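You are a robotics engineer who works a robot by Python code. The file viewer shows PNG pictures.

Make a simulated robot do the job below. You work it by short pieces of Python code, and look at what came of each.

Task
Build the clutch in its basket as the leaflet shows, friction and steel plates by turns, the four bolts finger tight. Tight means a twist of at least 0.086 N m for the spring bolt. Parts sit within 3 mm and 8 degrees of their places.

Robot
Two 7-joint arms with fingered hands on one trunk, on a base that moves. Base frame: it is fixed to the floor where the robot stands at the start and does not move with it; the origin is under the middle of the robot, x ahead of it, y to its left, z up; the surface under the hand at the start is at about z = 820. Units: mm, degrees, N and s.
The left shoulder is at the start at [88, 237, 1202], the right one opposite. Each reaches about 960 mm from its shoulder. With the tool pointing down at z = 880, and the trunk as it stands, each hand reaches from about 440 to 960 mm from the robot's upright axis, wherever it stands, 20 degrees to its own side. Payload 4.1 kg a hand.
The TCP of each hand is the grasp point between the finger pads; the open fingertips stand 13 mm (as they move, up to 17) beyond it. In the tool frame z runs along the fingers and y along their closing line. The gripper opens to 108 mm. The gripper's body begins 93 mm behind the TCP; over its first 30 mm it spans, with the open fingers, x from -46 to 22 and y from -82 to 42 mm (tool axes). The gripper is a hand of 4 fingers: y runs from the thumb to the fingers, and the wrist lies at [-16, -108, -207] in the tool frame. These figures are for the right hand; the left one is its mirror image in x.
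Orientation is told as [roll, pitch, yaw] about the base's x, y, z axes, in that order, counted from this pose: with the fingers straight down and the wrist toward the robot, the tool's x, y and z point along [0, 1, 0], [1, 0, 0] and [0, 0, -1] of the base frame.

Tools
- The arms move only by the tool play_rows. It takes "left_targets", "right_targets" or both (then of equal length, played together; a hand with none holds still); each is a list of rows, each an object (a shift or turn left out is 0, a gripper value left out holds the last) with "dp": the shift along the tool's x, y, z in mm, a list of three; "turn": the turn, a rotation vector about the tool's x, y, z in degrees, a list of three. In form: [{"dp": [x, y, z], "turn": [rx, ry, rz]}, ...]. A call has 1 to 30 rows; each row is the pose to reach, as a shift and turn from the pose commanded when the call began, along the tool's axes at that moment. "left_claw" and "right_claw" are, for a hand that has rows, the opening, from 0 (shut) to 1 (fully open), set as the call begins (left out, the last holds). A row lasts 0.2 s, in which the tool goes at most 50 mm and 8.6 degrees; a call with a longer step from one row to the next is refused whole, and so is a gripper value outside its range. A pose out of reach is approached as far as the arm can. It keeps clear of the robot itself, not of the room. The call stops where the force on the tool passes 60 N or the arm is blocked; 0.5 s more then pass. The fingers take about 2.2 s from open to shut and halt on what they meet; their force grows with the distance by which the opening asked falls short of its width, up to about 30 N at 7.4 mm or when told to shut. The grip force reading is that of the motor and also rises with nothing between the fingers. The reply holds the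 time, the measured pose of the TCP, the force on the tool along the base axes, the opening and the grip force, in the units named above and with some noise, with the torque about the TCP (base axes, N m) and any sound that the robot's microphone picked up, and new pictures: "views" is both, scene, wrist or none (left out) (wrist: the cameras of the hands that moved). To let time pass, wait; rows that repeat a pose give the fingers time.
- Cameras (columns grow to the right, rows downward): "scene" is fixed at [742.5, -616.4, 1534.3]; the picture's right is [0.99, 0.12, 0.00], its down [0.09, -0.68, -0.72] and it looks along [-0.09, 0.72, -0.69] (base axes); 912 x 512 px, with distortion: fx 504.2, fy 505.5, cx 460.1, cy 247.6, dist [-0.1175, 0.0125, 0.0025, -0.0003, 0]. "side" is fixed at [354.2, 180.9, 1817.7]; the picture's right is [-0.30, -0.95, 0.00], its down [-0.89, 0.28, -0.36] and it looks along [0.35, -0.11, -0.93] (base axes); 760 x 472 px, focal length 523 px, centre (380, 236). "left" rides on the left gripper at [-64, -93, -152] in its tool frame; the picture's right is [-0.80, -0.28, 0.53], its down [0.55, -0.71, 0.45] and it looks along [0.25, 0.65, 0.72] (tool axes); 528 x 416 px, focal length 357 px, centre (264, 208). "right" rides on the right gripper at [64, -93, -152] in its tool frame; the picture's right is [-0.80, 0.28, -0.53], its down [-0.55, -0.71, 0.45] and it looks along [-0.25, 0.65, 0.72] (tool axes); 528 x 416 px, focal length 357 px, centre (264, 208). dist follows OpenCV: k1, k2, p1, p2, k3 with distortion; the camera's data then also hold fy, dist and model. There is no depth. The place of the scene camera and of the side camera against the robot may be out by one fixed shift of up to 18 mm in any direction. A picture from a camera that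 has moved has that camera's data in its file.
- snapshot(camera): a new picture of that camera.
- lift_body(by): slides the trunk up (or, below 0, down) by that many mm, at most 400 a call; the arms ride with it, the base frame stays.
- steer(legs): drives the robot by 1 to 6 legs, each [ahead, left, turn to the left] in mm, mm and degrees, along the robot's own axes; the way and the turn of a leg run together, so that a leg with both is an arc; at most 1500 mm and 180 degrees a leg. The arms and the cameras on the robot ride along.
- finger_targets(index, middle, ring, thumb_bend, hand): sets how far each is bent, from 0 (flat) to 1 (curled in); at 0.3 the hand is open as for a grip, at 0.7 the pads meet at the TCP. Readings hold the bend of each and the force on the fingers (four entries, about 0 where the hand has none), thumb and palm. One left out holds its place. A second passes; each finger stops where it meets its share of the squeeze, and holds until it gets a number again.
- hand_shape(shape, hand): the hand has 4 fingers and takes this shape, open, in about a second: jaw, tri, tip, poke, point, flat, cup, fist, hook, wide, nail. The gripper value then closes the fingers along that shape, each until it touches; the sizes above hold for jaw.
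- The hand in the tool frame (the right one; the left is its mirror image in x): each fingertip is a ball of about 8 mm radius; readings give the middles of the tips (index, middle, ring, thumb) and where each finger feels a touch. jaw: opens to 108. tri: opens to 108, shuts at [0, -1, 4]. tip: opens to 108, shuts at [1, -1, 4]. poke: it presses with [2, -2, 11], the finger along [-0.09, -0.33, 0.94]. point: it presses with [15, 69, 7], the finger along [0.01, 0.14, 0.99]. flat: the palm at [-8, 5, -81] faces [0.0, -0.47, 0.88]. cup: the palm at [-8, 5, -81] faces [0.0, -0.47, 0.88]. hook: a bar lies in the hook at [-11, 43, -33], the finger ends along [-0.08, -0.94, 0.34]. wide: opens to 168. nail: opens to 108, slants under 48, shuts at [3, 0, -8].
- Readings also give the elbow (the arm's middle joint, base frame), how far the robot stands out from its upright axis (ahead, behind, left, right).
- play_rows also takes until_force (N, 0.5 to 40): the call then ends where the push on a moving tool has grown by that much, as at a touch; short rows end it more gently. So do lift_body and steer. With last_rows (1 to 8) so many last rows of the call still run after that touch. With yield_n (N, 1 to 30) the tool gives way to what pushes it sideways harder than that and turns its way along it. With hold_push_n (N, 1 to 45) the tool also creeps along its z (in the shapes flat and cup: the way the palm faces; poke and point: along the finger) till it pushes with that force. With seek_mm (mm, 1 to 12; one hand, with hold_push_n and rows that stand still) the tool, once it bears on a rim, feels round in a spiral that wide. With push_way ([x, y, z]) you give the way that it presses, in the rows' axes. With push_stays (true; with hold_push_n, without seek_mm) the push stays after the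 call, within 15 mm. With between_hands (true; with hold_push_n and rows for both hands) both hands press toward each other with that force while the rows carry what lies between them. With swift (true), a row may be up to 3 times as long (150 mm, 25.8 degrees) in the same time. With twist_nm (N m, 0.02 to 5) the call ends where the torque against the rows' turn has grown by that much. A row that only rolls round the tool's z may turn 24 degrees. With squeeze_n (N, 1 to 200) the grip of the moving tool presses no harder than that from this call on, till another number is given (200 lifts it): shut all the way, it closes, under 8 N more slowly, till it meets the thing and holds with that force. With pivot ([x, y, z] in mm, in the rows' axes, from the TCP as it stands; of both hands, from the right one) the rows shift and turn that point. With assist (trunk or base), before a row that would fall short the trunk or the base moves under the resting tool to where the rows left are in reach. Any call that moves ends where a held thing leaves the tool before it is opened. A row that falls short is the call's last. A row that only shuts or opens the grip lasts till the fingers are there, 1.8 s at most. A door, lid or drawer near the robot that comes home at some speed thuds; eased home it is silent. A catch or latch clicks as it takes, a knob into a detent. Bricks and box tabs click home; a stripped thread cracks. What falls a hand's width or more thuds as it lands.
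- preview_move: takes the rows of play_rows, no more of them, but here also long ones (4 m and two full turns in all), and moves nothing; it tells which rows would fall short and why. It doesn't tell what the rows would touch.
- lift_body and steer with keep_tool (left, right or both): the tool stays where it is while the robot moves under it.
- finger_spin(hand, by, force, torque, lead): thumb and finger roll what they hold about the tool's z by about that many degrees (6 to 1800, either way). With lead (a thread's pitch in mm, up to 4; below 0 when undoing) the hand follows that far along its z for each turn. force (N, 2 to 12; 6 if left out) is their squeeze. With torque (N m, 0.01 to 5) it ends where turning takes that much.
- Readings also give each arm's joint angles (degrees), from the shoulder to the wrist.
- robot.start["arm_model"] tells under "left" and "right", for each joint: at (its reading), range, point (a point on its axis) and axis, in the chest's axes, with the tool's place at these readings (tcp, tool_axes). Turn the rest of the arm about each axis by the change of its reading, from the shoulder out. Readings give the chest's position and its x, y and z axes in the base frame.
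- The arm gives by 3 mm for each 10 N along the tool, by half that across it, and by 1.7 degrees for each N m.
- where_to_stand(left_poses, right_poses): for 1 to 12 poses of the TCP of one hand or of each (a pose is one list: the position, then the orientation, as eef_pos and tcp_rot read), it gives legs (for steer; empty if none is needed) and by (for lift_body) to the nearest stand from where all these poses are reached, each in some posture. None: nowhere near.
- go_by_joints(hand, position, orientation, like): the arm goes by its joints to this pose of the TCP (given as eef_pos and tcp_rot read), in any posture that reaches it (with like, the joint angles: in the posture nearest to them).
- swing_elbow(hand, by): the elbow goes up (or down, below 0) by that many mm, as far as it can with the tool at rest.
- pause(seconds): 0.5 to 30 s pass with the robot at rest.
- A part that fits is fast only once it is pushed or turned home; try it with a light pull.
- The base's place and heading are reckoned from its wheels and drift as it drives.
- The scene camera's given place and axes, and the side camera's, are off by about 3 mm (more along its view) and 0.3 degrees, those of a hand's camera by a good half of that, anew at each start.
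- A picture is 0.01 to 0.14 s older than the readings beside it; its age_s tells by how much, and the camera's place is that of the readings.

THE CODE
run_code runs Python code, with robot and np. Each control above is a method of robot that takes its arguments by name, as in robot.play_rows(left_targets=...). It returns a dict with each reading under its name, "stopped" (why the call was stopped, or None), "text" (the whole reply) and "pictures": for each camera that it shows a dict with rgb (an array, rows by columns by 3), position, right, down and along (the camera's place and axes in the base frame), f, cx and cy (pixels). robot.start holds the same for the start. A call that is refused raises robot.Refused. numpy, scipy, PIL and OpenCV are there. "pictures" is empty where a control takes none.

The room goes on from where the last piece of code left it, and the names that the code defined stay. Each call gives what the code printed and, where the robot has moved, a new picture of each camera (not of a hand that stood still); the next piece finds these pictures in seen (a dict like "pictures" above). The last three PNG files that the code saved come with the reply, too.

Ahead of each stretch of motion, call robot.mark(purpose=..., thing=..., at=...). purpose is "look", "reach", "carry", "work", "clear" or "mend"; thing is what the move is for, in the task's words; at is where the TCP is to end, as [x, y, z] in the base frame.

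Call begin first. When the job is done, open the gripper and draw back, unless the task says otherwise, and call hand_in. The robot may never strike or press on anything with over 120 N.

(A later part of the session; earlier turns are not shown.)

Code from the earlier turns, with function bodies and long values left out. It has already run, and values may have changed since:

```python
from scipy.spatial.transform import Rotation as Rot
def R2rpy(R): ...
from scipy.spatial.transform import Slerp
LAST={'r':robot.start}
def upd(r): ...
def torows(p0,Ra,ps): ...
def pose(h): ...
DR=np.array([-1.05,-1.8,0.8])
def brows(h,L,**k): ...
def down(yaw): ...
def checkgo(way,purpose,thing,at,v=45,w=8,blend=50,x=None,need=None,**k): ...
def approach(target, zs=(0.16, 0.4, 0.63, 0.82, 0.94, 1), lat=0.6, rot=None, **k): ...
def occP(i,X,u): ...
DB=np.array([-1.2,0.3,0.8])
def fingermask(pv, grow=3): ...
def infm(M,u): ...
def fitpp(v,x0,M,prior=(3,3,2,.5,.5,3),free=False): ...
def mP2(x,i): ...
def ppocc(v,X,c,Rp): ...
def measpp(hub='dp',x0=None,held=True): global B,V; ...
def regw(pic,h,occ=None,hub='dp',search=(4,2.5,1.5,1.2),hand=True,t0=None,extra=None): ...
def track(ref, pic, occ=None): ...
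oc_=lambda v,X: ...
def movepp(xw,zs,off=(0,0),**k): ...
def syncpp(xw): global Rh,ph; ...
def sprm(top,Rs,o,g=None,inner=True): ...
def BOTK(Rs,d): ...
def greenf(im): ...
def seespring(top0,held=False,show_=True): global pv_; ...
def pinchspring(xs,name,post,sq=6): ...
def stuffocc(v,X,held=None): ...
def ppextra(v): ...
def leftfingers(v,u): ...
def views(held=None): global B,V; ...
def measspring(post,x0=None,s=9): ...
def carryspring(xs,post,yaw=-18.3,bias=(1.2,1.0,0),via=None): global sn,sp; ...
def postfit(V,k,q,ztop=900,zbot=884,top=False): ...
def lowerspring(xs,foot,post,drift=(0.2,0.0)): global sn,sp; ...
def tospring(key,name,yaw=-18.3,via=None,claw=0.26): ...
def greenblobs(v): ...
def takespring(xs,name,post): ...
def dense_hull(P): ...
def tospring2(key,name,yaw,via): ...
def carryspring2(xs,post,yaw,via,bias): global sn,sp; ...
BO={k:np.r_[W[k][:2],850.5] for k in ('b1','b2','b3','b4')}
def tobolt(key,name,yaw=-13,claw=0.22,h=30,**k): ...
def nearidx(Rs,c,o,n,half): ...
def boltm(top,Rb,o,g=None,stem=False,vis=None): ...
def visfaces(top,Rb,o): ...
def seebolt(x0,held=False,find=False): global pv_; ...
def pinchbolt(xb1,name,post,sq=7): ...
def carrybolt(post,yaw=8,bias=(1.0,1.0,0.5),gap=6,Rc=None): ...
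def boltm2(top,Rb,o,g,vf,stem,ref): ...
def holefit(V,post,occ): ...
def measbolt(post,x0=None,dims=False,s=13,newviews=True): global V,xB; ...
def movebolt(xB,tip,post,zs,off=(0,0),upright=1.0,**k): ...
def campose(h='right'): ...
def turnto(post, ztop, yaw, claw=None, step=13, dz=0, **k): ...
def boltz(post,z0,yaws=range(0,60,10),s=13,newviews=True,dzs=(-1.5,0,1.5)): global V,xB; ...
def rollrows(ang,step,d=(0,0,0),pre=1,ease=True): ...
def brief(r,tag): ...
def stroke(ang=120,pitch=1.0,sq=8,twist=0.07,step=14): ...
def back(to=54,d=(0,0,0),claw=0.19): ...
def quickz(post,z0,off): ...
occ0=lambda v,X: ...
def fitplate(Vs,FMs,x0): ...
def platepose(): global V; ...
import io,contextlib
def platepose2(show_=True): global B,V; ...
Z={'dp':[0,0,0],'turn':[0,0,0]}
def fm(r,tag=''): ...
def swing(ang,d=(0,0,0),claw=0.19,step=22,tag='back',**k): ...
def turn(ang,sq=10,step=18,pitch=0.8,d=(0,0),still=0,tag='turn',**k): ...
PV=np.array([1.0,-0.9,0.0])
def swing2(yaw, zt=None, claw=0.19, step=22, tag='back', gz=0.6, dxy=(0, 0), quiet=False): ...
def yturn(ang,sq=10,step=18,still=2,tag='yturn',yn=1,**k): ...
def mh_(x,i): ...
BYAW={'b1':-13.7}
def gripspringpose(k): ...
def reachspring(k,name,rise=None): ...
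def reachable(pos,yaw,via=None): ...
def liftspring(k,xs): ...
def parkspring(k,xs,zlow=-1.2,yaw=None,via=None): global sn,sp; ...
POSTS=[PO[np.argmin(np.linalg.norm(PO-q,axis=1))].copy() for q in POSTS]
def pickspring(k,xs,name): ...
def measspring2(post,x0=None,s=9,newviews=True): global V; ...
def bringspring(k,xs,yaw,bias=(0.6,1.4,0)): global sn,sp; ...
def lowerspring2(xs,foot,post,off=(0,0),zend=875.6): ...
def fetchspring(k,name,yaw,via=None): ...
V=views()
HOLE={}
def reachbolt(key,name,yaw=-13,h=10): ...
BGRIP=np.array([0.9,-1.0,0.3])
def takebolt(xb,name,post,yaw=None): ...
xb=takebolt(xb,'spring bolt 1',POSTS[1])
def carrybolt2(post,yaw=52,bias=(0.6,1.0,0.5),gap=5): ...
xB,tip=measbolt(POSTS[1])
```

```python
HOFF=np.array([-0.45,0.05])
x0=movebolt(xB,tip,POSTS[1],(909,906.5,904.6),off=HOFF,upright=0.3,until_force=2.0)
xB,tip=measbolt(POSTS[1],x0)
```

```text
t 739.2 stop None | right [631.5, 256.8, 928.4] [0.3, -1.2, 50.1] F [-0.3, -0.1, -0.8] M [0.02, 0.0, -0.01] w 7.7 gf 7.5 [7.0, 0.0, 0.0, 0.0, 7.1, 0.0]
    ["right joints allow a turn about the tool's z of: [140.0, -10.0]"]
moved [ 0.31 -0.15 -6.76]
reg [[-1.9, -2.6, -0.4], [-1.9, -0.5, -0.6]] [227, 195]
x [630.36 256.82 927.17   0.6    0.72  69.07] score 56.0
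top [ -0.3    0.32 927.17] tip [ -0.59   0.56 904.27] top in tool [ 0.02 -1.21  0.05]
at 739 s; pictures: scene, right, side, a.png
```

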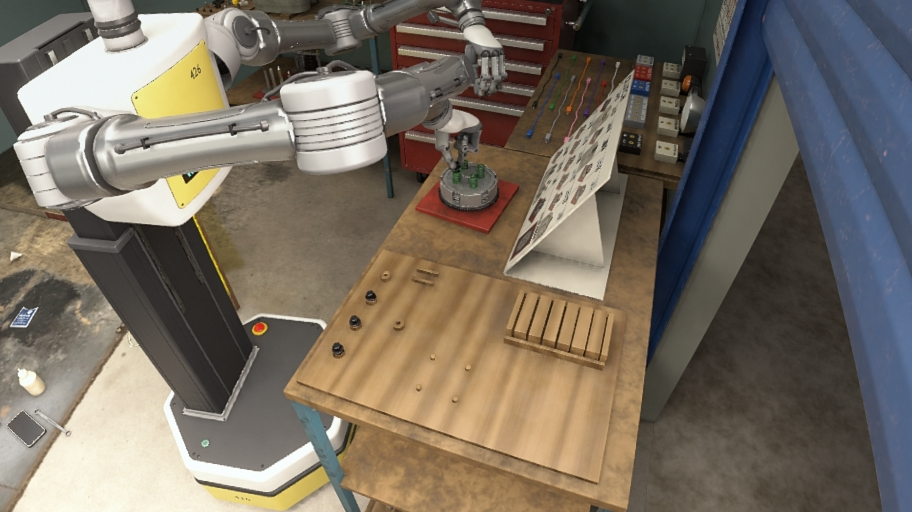

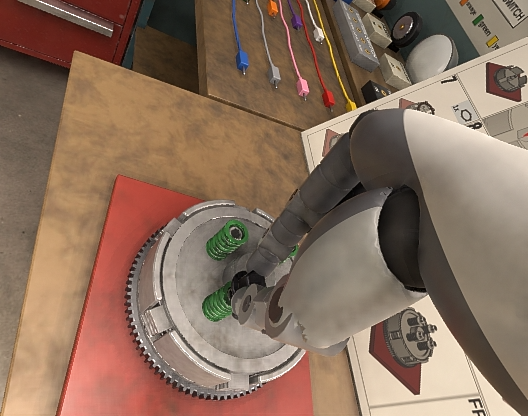

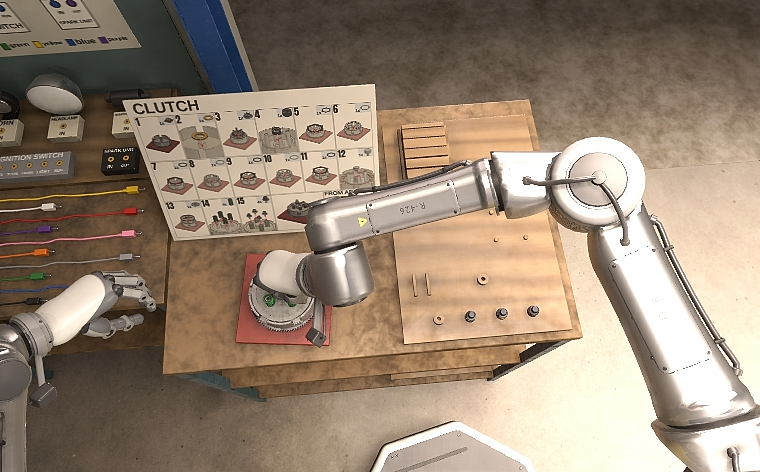

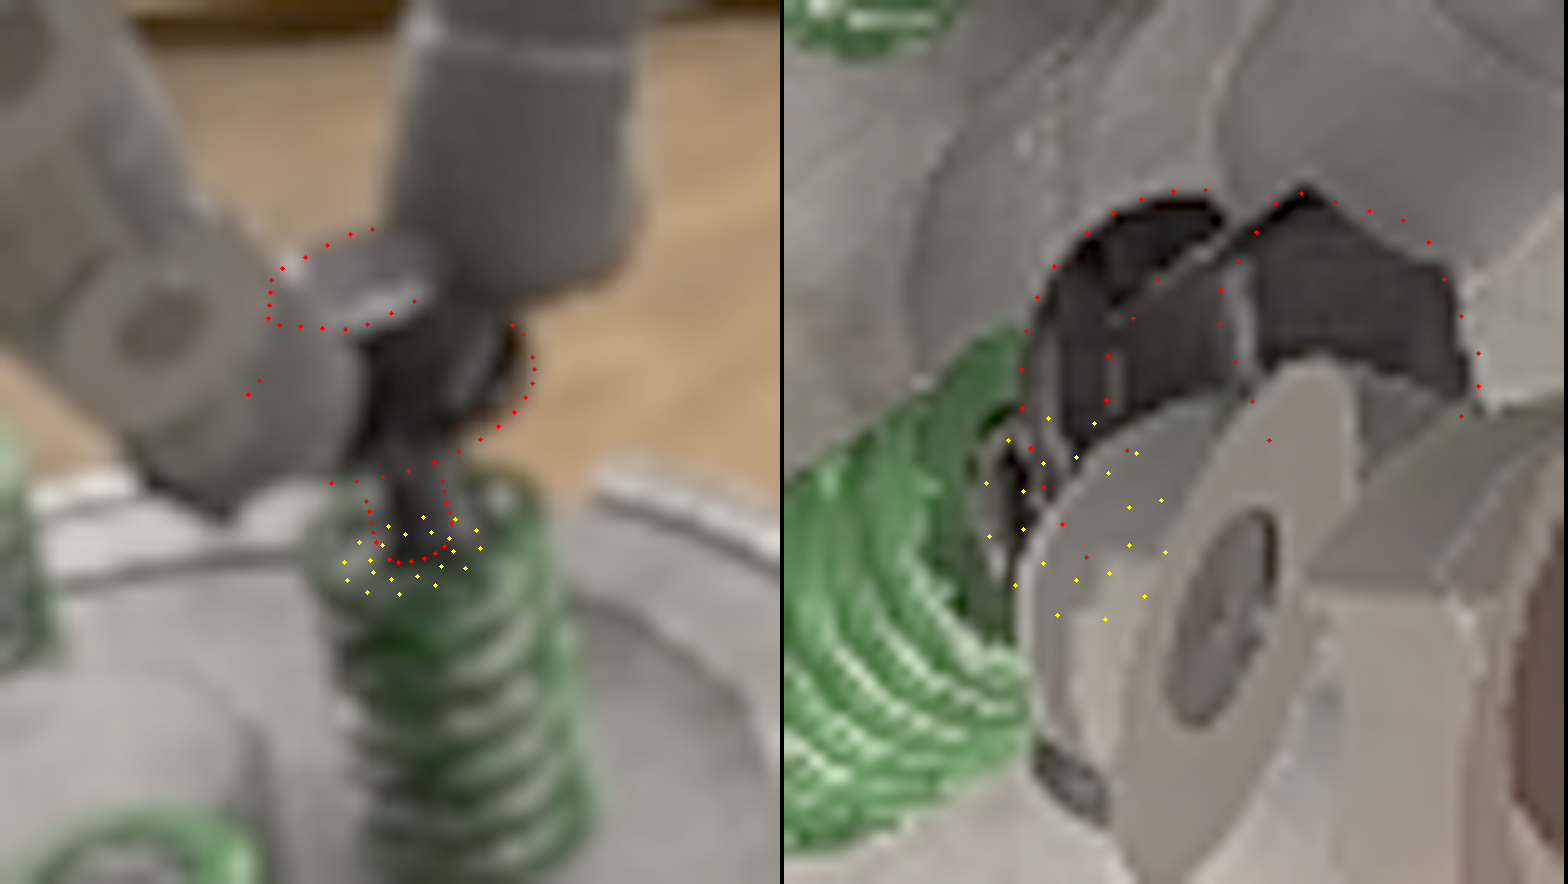

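```python
p0_,R=pose('right')
r=brows('right',[[0.1,0,-z_] for z_ in (1,2,3,4,5,6,7)],until_force=2.0); fm(r); p,R=pose('right'); print('moved',(p-p0_).round(2))
xB,tip=measbolt(POSTS[1],np.r_[xB[:3]+p-p0_,0,0,52])
```

```text
t 740.8 stop None | right [633.3, 257.5, 922.7] [0.3, -1.2, 50.1] F [-0.4, 0.0, 0.3] M [0.01, -0.01, -0.02] w 7.7 gf 7.5 [7.1, 0.0, 0.0, 0.0, 7.3, 0.0]
    ["right joints allow a turn about the tool's z of: [140.0, -10.0]"]
 t 740.8  [633.3, 257.5, 922.7] yaw 50.1 F [-0.4  0.   0.3] Ft [ 0.3 -0.3 -0.3] M [0.01, -0.01, -0.02] w 7.7 ff 7.1 7.3 [1.2, 5.3, 4.9] []
moved [ 0.85  0.62 -5.79]
reg [[-2.0, -2.4, -0.3], [-0.8, -1.5, -0.4]] [225, 209]
x [630.85 256.74 921.46  -1.22  -0.24  56.17] score 51.5
top [  0.18   0.24 921.46] tip [  0.28  -0.25 898.56] top in tool [ 1.29 -1.92  0.15]
at 741 s; pictures: scene, right, side, a.png
```

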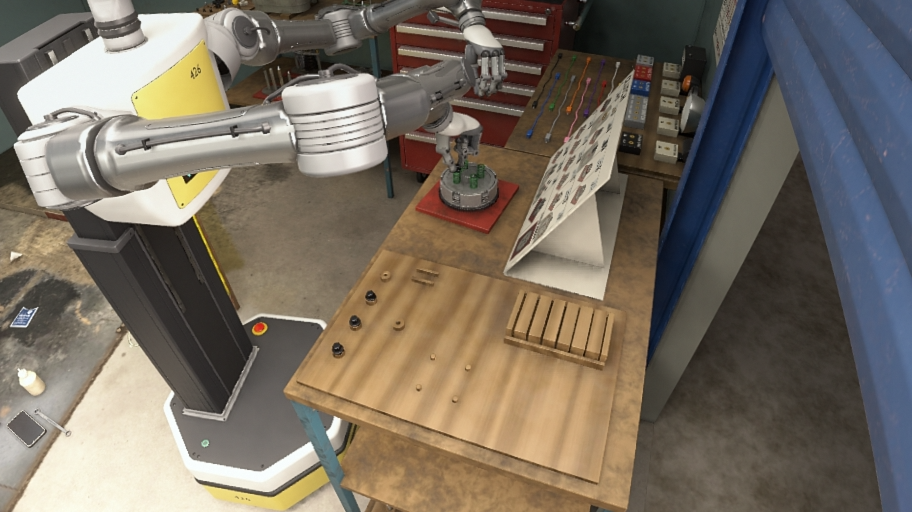

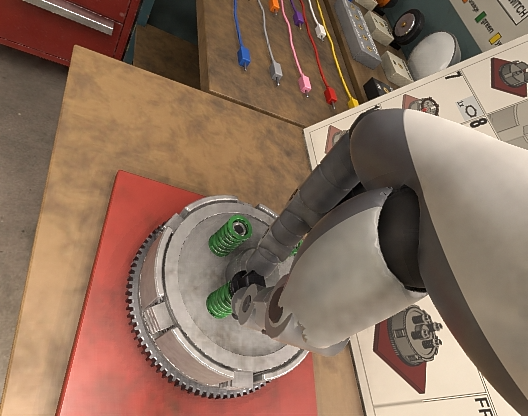

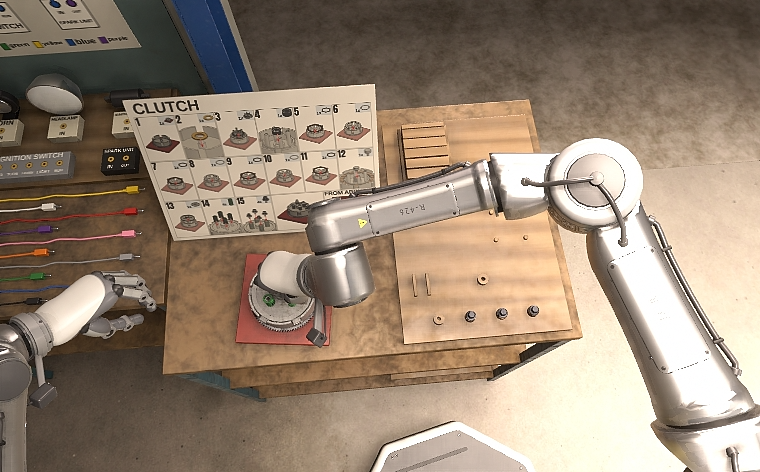

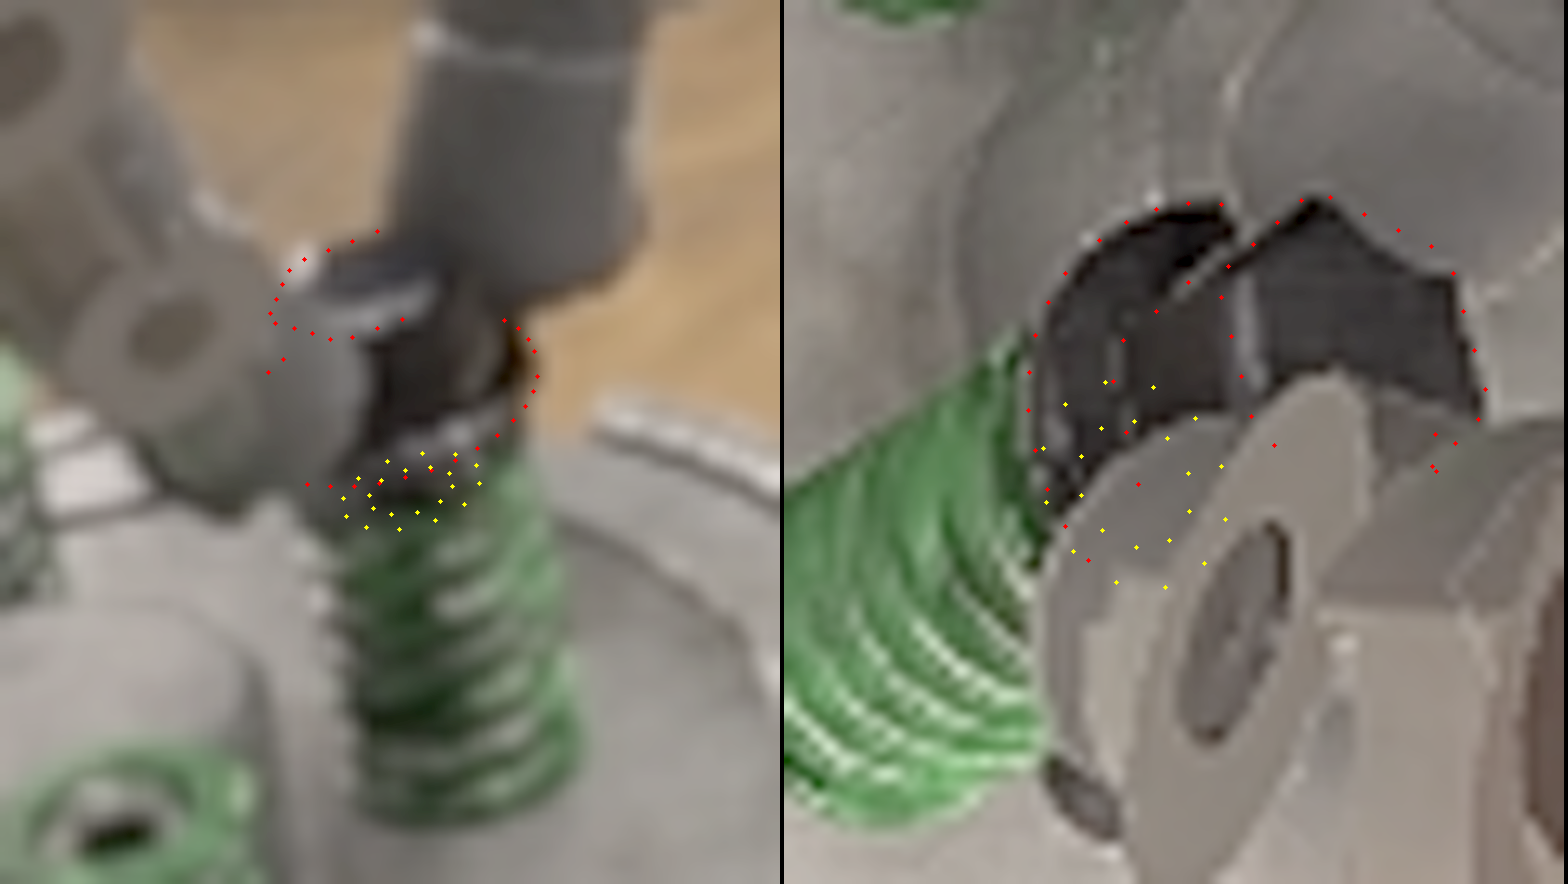

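```python
def heard(r): return [l for l in r['text'].split('\n') if 'heard' in l]
robot.mark(purpose='work',thing='spring bolt 1',at=(np.r_[POSTS[1][:2],917]+DR).round(1).tolist())
def yturn(ang,sq=10,step=18,still=1,tag='turn',yn=1,pre=1,**k):
    N=int(np.ceil(abs(ang)/step))+1; w=np.ones(N); w[0]=w[-1]=.5; f=np.cumsum(w)/w.sum()
    rows=[Z]*pre+[{'dp':[0,0,0],'turn':[0,0,round(float(ang*a),3)]} for a in f]; rows+=[rows[-1]]*still
    r=upd(robot.play_rows(right_targets=rows,right_claw=0.0,squeeze_n=sq,yield_n=yn,pivot=PV.tolist(),**k)); print(r['right_tcp_rot'][:2],end=' '); return fm(r,tag)
try:
    F=yturn(120,sq=8,step=15,hold_push_n=2,twist_nm=0.05)
except robot.Refused as e: print('refused',e)
```

```text
[1.9, 1.6] turn t 743.6  [630.8, 255.5, 923.0] yaw -69.9 F [-0.7 -2.1  2.6] Ft [-1.3  1.7 -2.7] M [-0.03, 0.03, -0.02] w 7.3 ff 9.8 8.2 [0.6, 6.1, 5.5] []
at 744 s; pictures: scene, right, side
```

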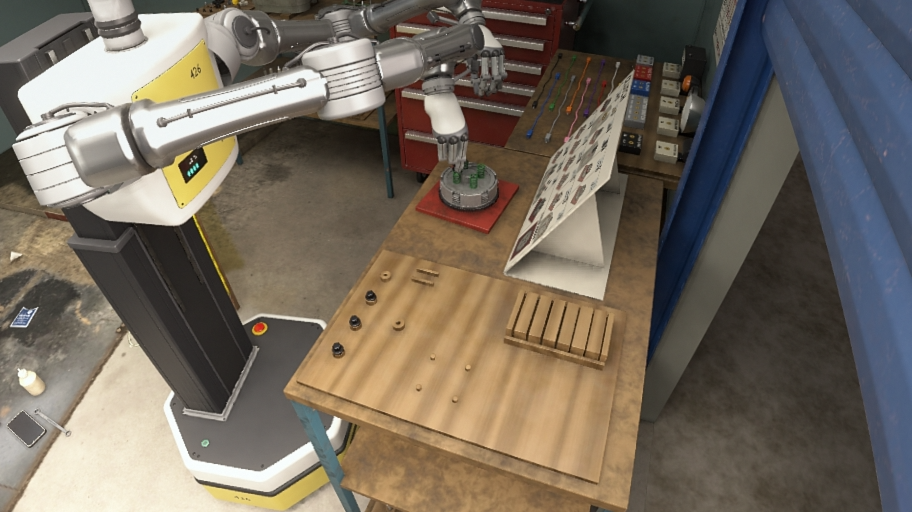

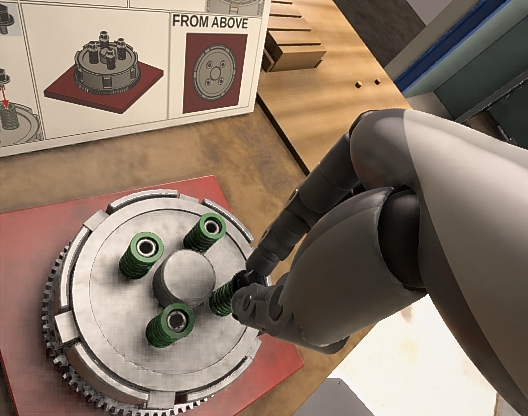

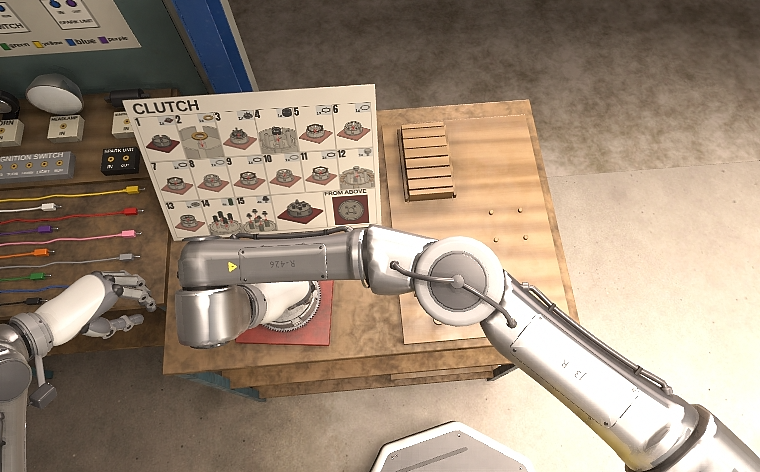

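```python
def swing2(yaw,zt=None,claw=0.19,step=22,tag='back',gz=0.6,dxy=(0,0),hop=0,quiet=False):
    p,R=pose('right'); piv=p+R@PV; y0=R2rpy(R)[2]; ang=yaw-y0
    a0=np.sign(ang)*min(5,abs(ang)*.2); N=int(np.ceil(abs(ang-a0)/step))+1; w=np.ones(N); w[0]=.7; w[-1]=.45; f=np.cumsum(w)/w.sum()
    dz=0 if zt is None else np.clip((zt-p[2])*gz,-2.5,2.5); d=np.array([dxy[0],dxy[1],dz])
    L=[(p,R),(piv-down(y0+a0)@PV+[0,0,hop*.3],down(y0+a0))]
    for a in f:
        Q=down(y0+a0+(ang-a0)*a); L.append((piv+d*min(1,a*1.5)-Q@PV+[0,0,hop*min(1,3*(1-a),.5+2*a)],Q))
    r=upd(robot.play_rows(right_targets=torows(p,R,L),right_claw=claw))
    return np.array(r['right_contact_force']) if quiet else fm(r,tag)
def topz(post,z0):
    with contextlib.redirect_stdout(io.StringIO()): x=boltz(post,z0,yaws=(0,15,30,45),dzs=(0,))
    p,R=pose('right'); t=R.T@(x[:3]-(p-DR+V[1]['regx'])); print('   top %.2f'%x[2],'off',(x[:2]-post[:2]).round(1),'in tool',t.round(1),'regz %.1f'%V[1]['regx'][2]); return x,t
NS=1; Z0=921.5
for k in range(4):
    F=swing2(50,Z0-NS*.267+1.6)
    x,t=topz(POSTS[1],Z0-NS*.267)
    if np.linalg.norm(F)>3 or heard(LAST['r']) or np.abs(t[:2]-PV[:2]).max()>2.6: break
    F=yturn(120,sq=8,step=15,hold_push_n=2,twist_nm=0.05); NS+=1
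    if np.linalg.norm(F[:2])>3.5 or LAST['r']['stopped'] or heard(LAST['r']): break
print(NS)
```

```text
back t 746.8  [632.4, 256.5, 921.3] yaw 50.1 F [-0.6 -0.7  1.4] Ft [ 0.  -0.9 -1.4] M [0.01, 0.0, -0.01] w 20.5 ff 0.1 0.0  []
   top 921.24 off [0.1 0.6] in tool [ 1.7 -1.4 -0.6] regz -0.0
[0.9, 1.0] turn t 750.7  [629.5, 256.2, 921.4] yaw -70.1 F [-3.2 -0.2  1.5] Ft [-3.1 -0.9 -1.5] M [-0.02, 0.0, 0.06] w 8.0 ff 8.1 8.3 [1.6, 6.4, 4.8] []
back t 753.8  [633.3, 255.7, 921.9] yaw 50.1 F [ 0.6 -0.7  0.2] Ft [-0.9 -0.2 -0.2] M [0.01, 0.01, -0.02] w 20.1 ff 0.0 0.0  []
   top 920.89 off [0.2 0.5] in tool [ 1.9 -0.9 -0.3] regz 0.2
[1.1, 1.2] turn t 757.2  [629.6, 256.0, 922.0] yaw -69.8 F [-1.3  1.1  2.5] Ft [-0.8 -1.5 -2.5] M [0.02, 0.0, -0.01] w 8.0 ff 6.7 9.1 [0.5, 6.1, 5.0] []
back t 760.4  [633.0, 257.8, 922.3] yaw 50.1 F [-0.7 -1.4 -0.3] Ft [-0.4 -1.5  0.3] M [0.0, -0.05, 0.0] w 23.2 ff 0.0 0.0  []
   top 920.56 off [0.3 0.5] in tool [ 0.2 -1.3 -0.4] regz -1.3
[1.1, 0.9] turn t 764.3  [629.7, 256.2, 920.5] yaw -70.0 F [-2.5  0.5  3.1] Ft [-2.1 -1.4 -3.1] M [-0.02, -0.01, 0.02] w 11.9 ff 7.7 7.9 [0.9, 6.0, 4.7] []
back t 767.5  [632.3, 257.0, 920.5] yaw 50.2 F [0.5 0.2 0.4] Ft [-0.3  0.5 -0.4] M [0.02, -0.02, -0.03] w 18.5 ff 0.1 0.1  []
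   top 920.28 off [0.2 0.2] in tool [ 0.9 -1.4 -1.4] regz -1.6
[0.7, 0.5] turn t 770.8  [629.1, 255.5, 921.1] yaw -70.2 F [-1.7 -0.4  2.8] Ft [-1.7 -0.2 -2.8] M [-0.08, 0.01, 0.02] w 7.1 ff 9.8 8.6 [1.3, 5.4, 5.9] []
5
at 771 s; pictures: scene, side, a.png
```

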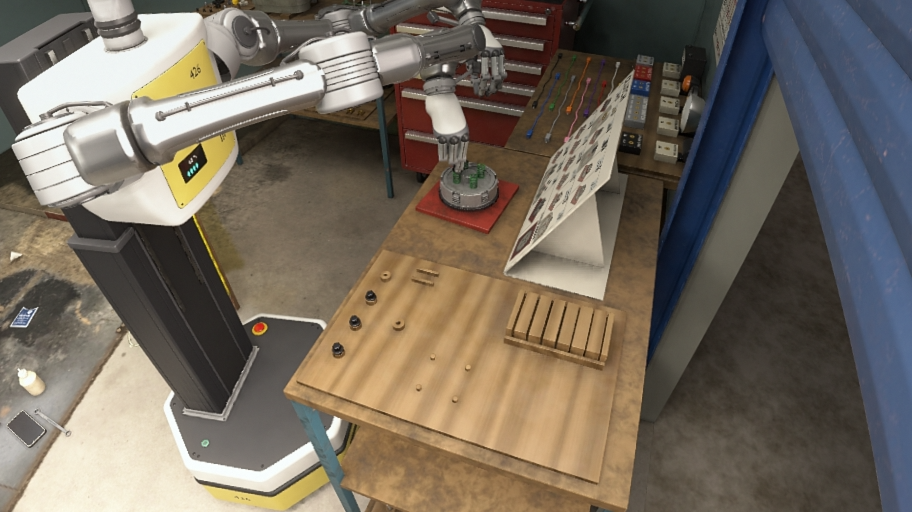

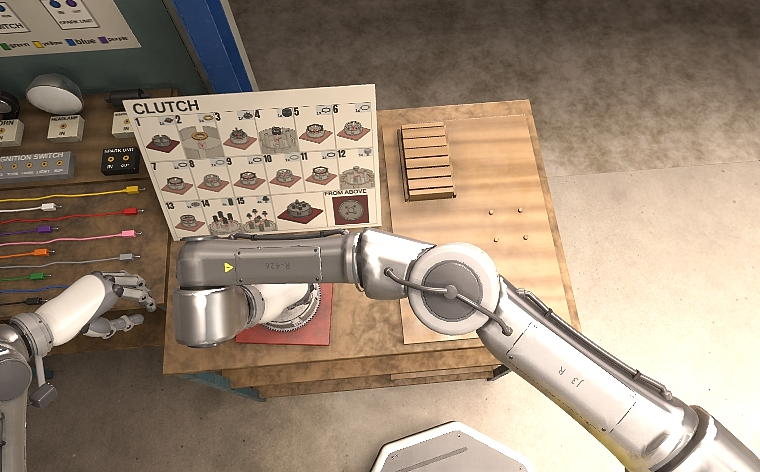

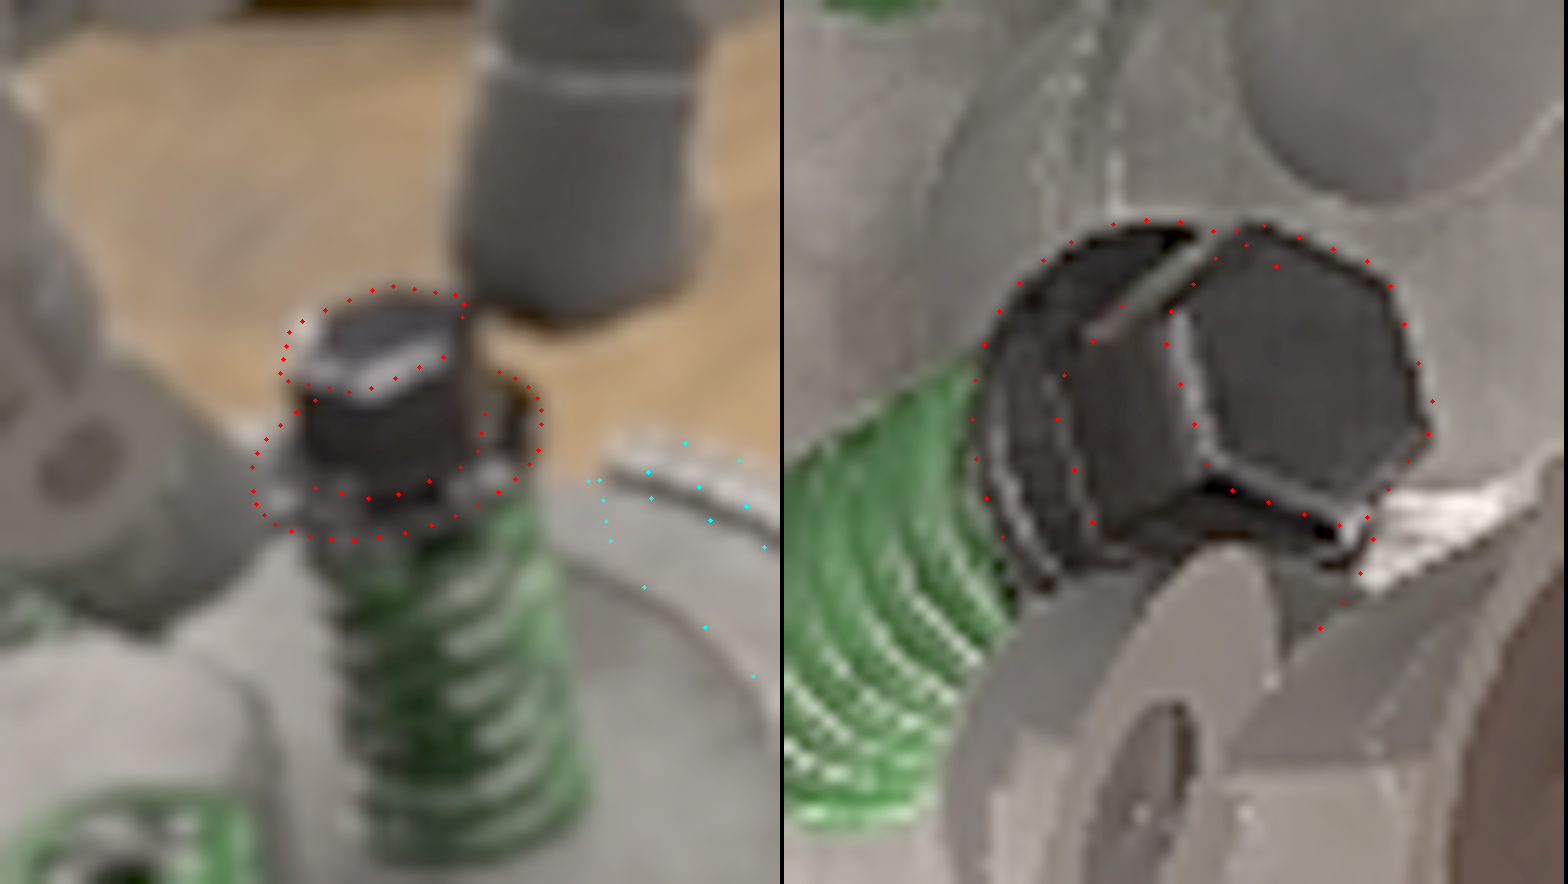

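```python
PV=np.array([1.4,-1.1,0.0])
def rundown(post,n,zt0,yaw=50,ang=120,hop=0,sq=8,step=15,twist=0.05,still=2,meas=True,**k):
    # n more strokes; zt0: height of the bolt's top now
    global NS
    z=zt0
    for j in range(n):
        F=swing2(yaw,z+1.5,hop=hop)
        if np.linalg.norm(F)>3 or heard(LAST['r']): print('STOP force/sound'); return z
        if meas:
            x,t=topz(post,z)
            if abs(x[2]-z)<1: z=0.6*z+0.4*x[2]
            if np.abs(t[:2]-PV[:2]).max()>2.6: print('STOP off'); return z
        F=yturn(ang,sq=sq,step=step,twist_nm=twist,still=still,**k); NS+=1; z-=0.3*ang/120
        if np.linalg.norm(F[:2])>3.2 or LAST['r']['stopped'] or heard(LAST['r']): print('STOP turn'); return z
    return z
zb=rundown(POSTS[1],5,920.0); print(NS,zb)
```

```text
back t 774.6  [633.7, 256.3, 920.1] yaw 50.1 F [ 0.2  0.8 -0.2] Ft [0.4 0.7 0.2] M [0.02, -0.02, 0.02] w 20.9 ff 0.1 0.0  []
   top 919.97 off [-0.   0.7] in tool [ 2.5 -1.2 -0.9] regz 0.3
[1.3, 1.1] turn t 778.1  [629.7, 255.3, 920.3] yaw -70.0 Fm [-1.7 -0.1  0.4] Ft [-1.6 -0.5 -0.4] M [0.02, 0.02, -0.01] w 8.9 ff 7.1 8.1 [1.2, 6.3, 4.2] []
back t 781.3  [631.8, 256.2, 921.3] yaw 50.0 F [-0.4  0.2  0.1] Ft [ 0.4 -0.1 -0.1] M [-0.02, -0.06, 0.01] w 17.9 ff 0.1 0.0  []
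   top 919.73 off [0.2 0.4] in tool [1.4 0.2 0.8] regz 0.3
[0.9, 1.1] turn t 784.5  [629.4, 255.7, 922.0] yaw -70.3 Fm [-0.6  0.3 -0.2] Ft [-0.5 -0.5  0.2] M [-0.02, 0.03, 0.03] w 6.6 ff 7.5 7.8 [-0.2, 6.2, 5.2] []
back t 787.6  [632.5, 256.2, 919.5] yaw 50.4 F [0.4 0.  0.4] Ft [-0.3  0.3 -0.4] M [-0.02, -0.01, -0.02] w 22.8 ff 0.1 0.1  []
   top 919.36 off [0.1 0.5] in tool [ 1.3 -0.4 -1.4] regz -1.0
[1.2, 0.8] turn t 791.3  [630.0, 255.9, 920.9] yaw -69.5 Fm [-0.7  1.   0. ] Ft [-0.3 -1.1 -0. ] M [-0.02, 0.0, -0.01] w 7.6 ff 7.2 7.9 [0.2, 7.0, 5.4] []
back t 794.4  [631.7, 256.5, 922.1] yaw 50.2 F [-0.1 -0.2 -0.5] Ft [-0.  -0.2  0.5] M [0.01, 0.04, 0.0] w 19.6 ff 0.0 0.0  []
   top 918.83 off [ 0.3 -0.2] in tool [ 0.5 -1.5  2. ] regz 0.7
[1.0, 0.8] turn t 798.1  [630.1, 255.0, 920.6] yaw -69.9 Fm [1.1 0.2 0. ] Ft [1.1 0.2 0. ] M [0.0, 0.02, 0.01] w 6.6 ff 8.0 7.3 [-0.2, 5.2, 5.4] []
back t 801.2  [632.6, 257.5, 921.6] yaw 49.9 F [ 0.   0.1 -0.2] Ft [0.1 0.1 0.2] M [0.01, 0.03, -0.01] w 20.2 ff 0.1 0.0  []
   top 918.29 off [-0.1  0.6] in tool [ 1.4 -1.3  1.3] regz -0.8
[0.9, 1.0] turn t 804.3  [629.8, 255.7, 919.8] yaw -70.3 Fm [-1.2 -0.2 -0.1] Ft [-1.2 -0.2  0.1] M [-0.02, -0.03, 0.04] w 7.7 ff 7.6 7.8 [0.6, 4.7, 5.0] []
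10 918.2243724870649
at 804 s; pictures: scene, side, a.png
```

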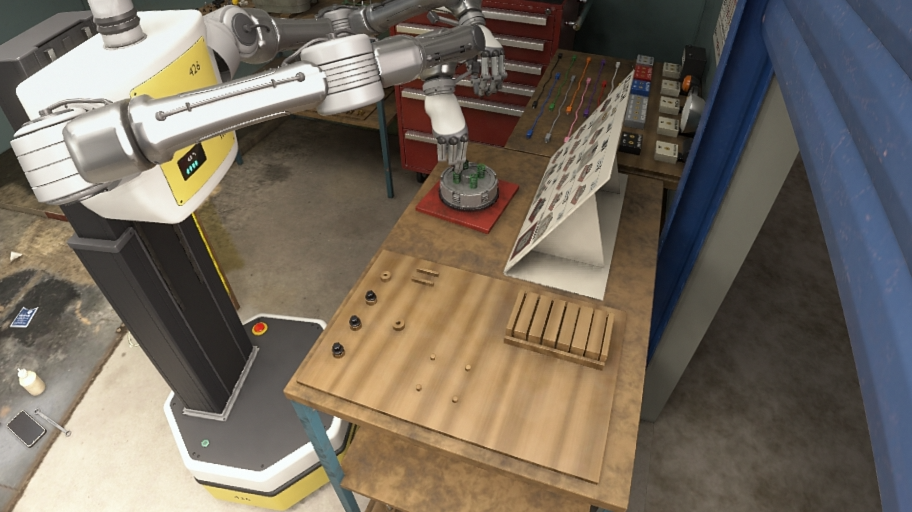

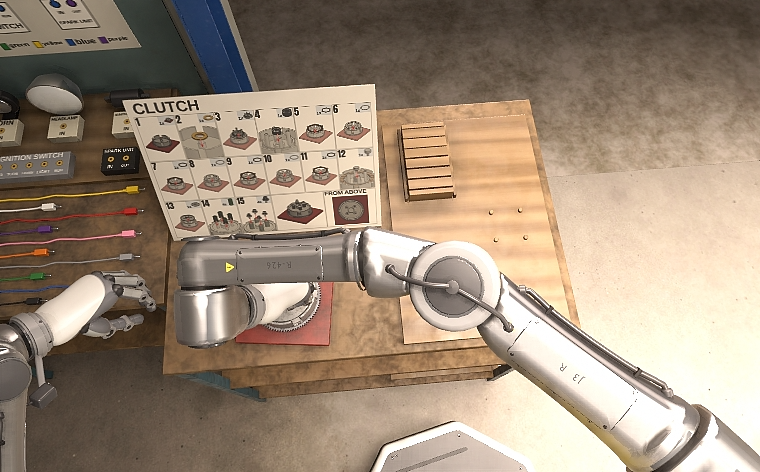

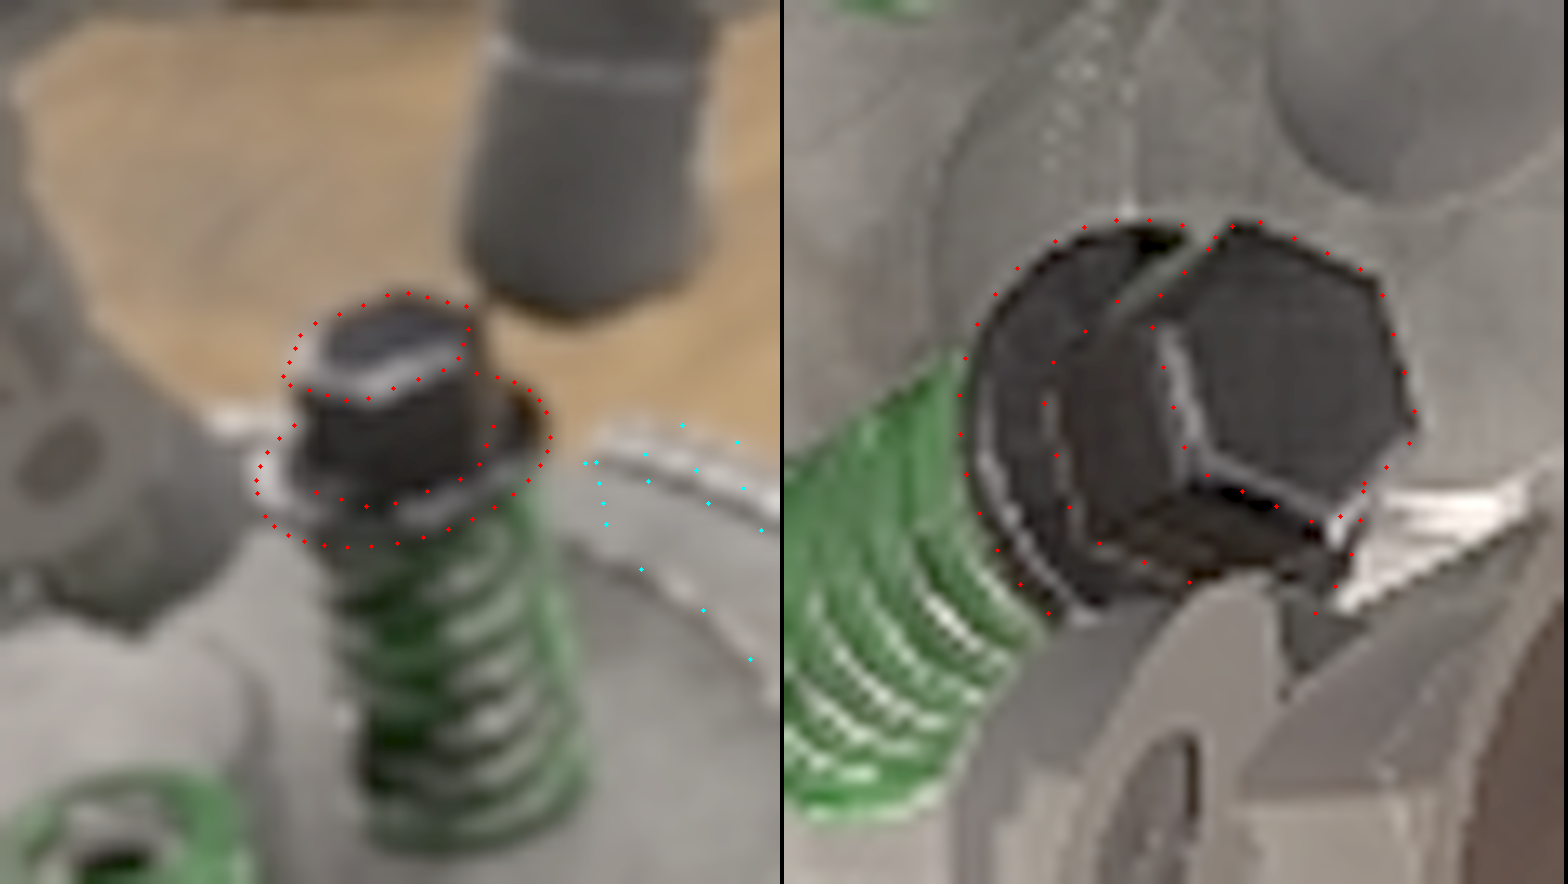

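```python
def rundown(post,n,zt0,yaw=50,ang=120,hop=0,sq=8,step=15,twist=0.05,still=2,meas=True,dz=1.1,**k):
    global NS
    z=zt0
    for j in range(n):
        F=swing2(yaw,z+dz,hop=hop,gz=0.5)
        if np.linalg.norm(F)>3 or heard(LAST['r']): print('STOP force/sound'); return z
        if meas:
            x,t=topz(post,z)
            if abs(x[2]-z)<1: z=0.65*z+0.35*x[2]
            if np.abs(t[:2]-PV[:2]).max()>2.6: print('STOP off'); return z
        F=yturn(ang,sq=sq,step=step,twist_nm=twist,still=still,**k); NS+=1; z-=ang/360
        if np.linalg.norm(F[:2])>3.2 or LAST['r']['stopped'] or heard(LAST['r']): print('STOP turn'); return z
    return z
zb=rundown(POSTS[1],3,918.05,sq=10,twist=0.045); print(NS,zb)
```

```text
back t 807.6  [631.8, 255.9, 920.0] yaw 50.4 F [0.9 0.1 0.8] Ft [-0.6  0.7 -0.8] M [0.01, 0.01, -0.01] w 18.6 ff 0.0 0.0  []
   top 918.15 off [-0.1  1. ] in tool [ 1.5 -0.4  0.7] regz -0.1
[1.0, 0.9] turn t 811.0  [629.9, 255.0, 919.8] yaw -69.7 Fm [-1.7 -0.7 -0.2] Ft [-1.9  0.   0.1] M [-0.03, 0.02, 0.04] w 6.2 ff 9.5 9.8 [-0.5, 4.8, 5.7] []
back t 814.1  [633.6, 256.0, 920.3] yaw 49.9 F [ 0.3 -0.6 -0.5] Ft [-0.6 -0.3  0.5] M [0.03, 0.02, -0.01] w 20.7 ff 0.0 0.1  []
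   top 917.80 off [-0.   0.8] in tool [ 2.7 -0.2  0.5] regz -1.3
[1.1, 0.9] turn t 817.6  [629.6, 254.3, 920.7] yaw -70.0 Fm [-2.3 -0.9  0.5] Ft [-2.5  0.1 -0.5] M [0.01, -0.02, 0.01] w 6.7 ff 9.4 9.4 [0.8, 4.3, 4.8] []
back t 820.7  [632.8, 256.0, 919.9] yaw 50.0 F [-0.1 -0.6  0.1] Ft [-0.3 -0.5 -0.1] M [-0.02, 0.01, -0.01] w 21.3 ff 0.1 0.0  []
   top 917.51 off [0.  0.8] in tool [ 1.9 -0.6  0.7] regz -1.0
[1.0, 0.5] turn t 823.8  [629.8, 254.7, 920.0] yaw -69.8 Fm [-2.7 -0.4 -0.1] Ft [-2.7 -0.6  0.1] M [0.0, -0.03, 0.05] w 6.5 ff 8.8 10.4 [-0.7, 5.4, 3.9] []
13 917.1295286857174
at 824 s; pictures: scene, side, a.png
```

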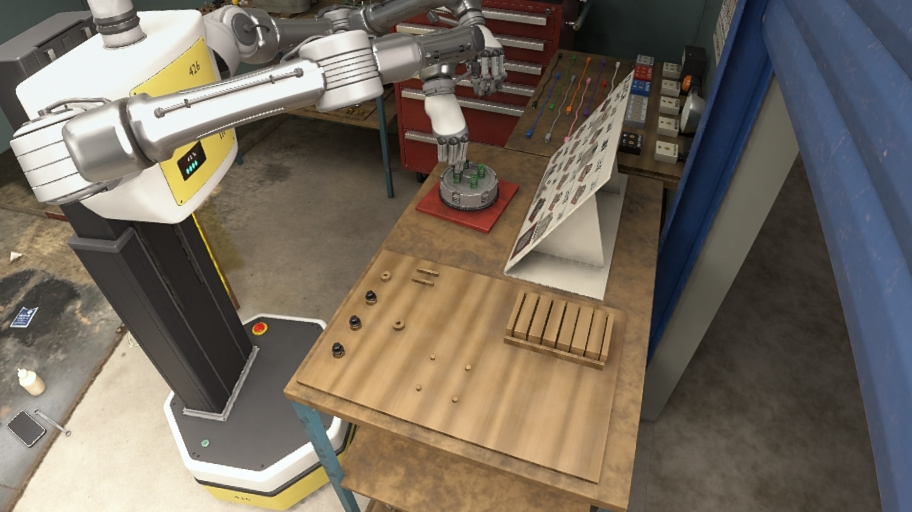

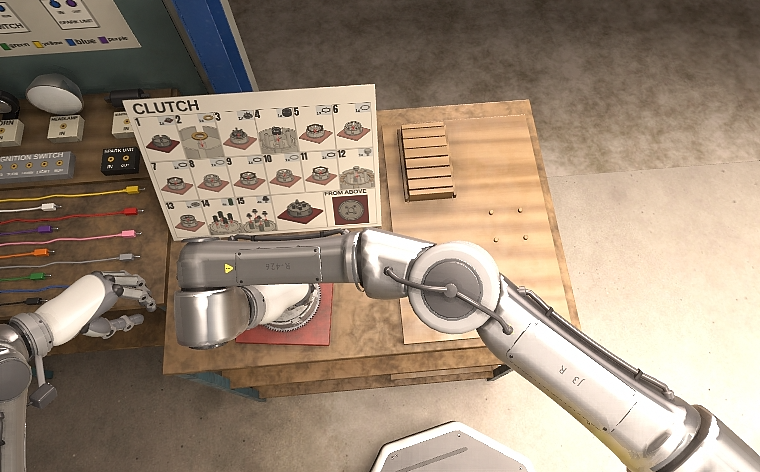

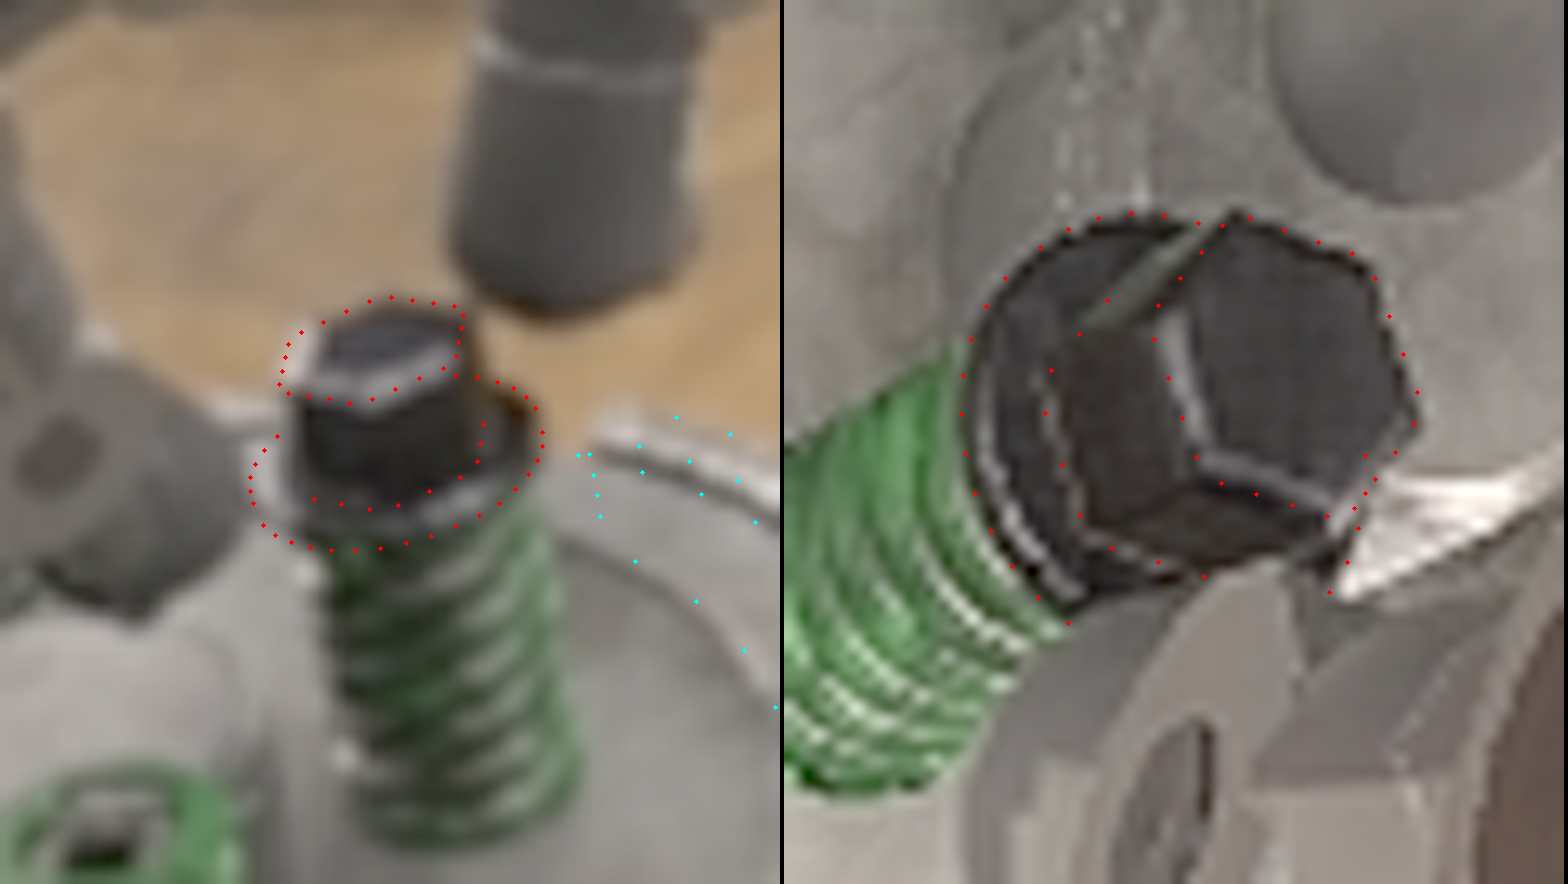

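```python
GC=np.array([0.6,-1.0,-0.6]); PV=np.array([0.6,-1.0,0.])
def centre(post,z,t=None,tol=0.55,tries=2):
    for j in range(tries):
        if t is None: x,t=topz(post,z)
        d=np.clip(t-GC,-2.5,2.5)
        if np.abs(d[:2]).max()<tol and abs(d[2])<0.8: break
        r=upd(robot.play_rows(right_targets=[{'dp':d.round(2).tolist(),'turn':[0,0,0]}]))
        x,t=topz(post,z)
    return t
F=swing2(58,zb+0.7,gz=0.6,dxy=(-0.7,0.7))
t=centre(POSTS[1],zb)
```

```text
back t 827.2  [631.7, 257.8, 919.2] yaw 57.6 F [0.4 0.8 0.1] Ft [ 0.1  0.9 -0.1] M [0.02, 0.02, 0.02] w 19.1 ff 0.1 0.0  []
   top 917.31 off [0.1 0.6] in tool [ 0.2 -1.2  0.3] regz -0.6
   top 917.27 off [-0.   0.6] in tool [-1.1 -0.9 -2.4] regz -1.7
   top 917.08 off [0.3 0.6] in tool [ 0.2 -1.5  0.8] regz -1.4
at 828 s; pictures: scene, right, side, a.png
```

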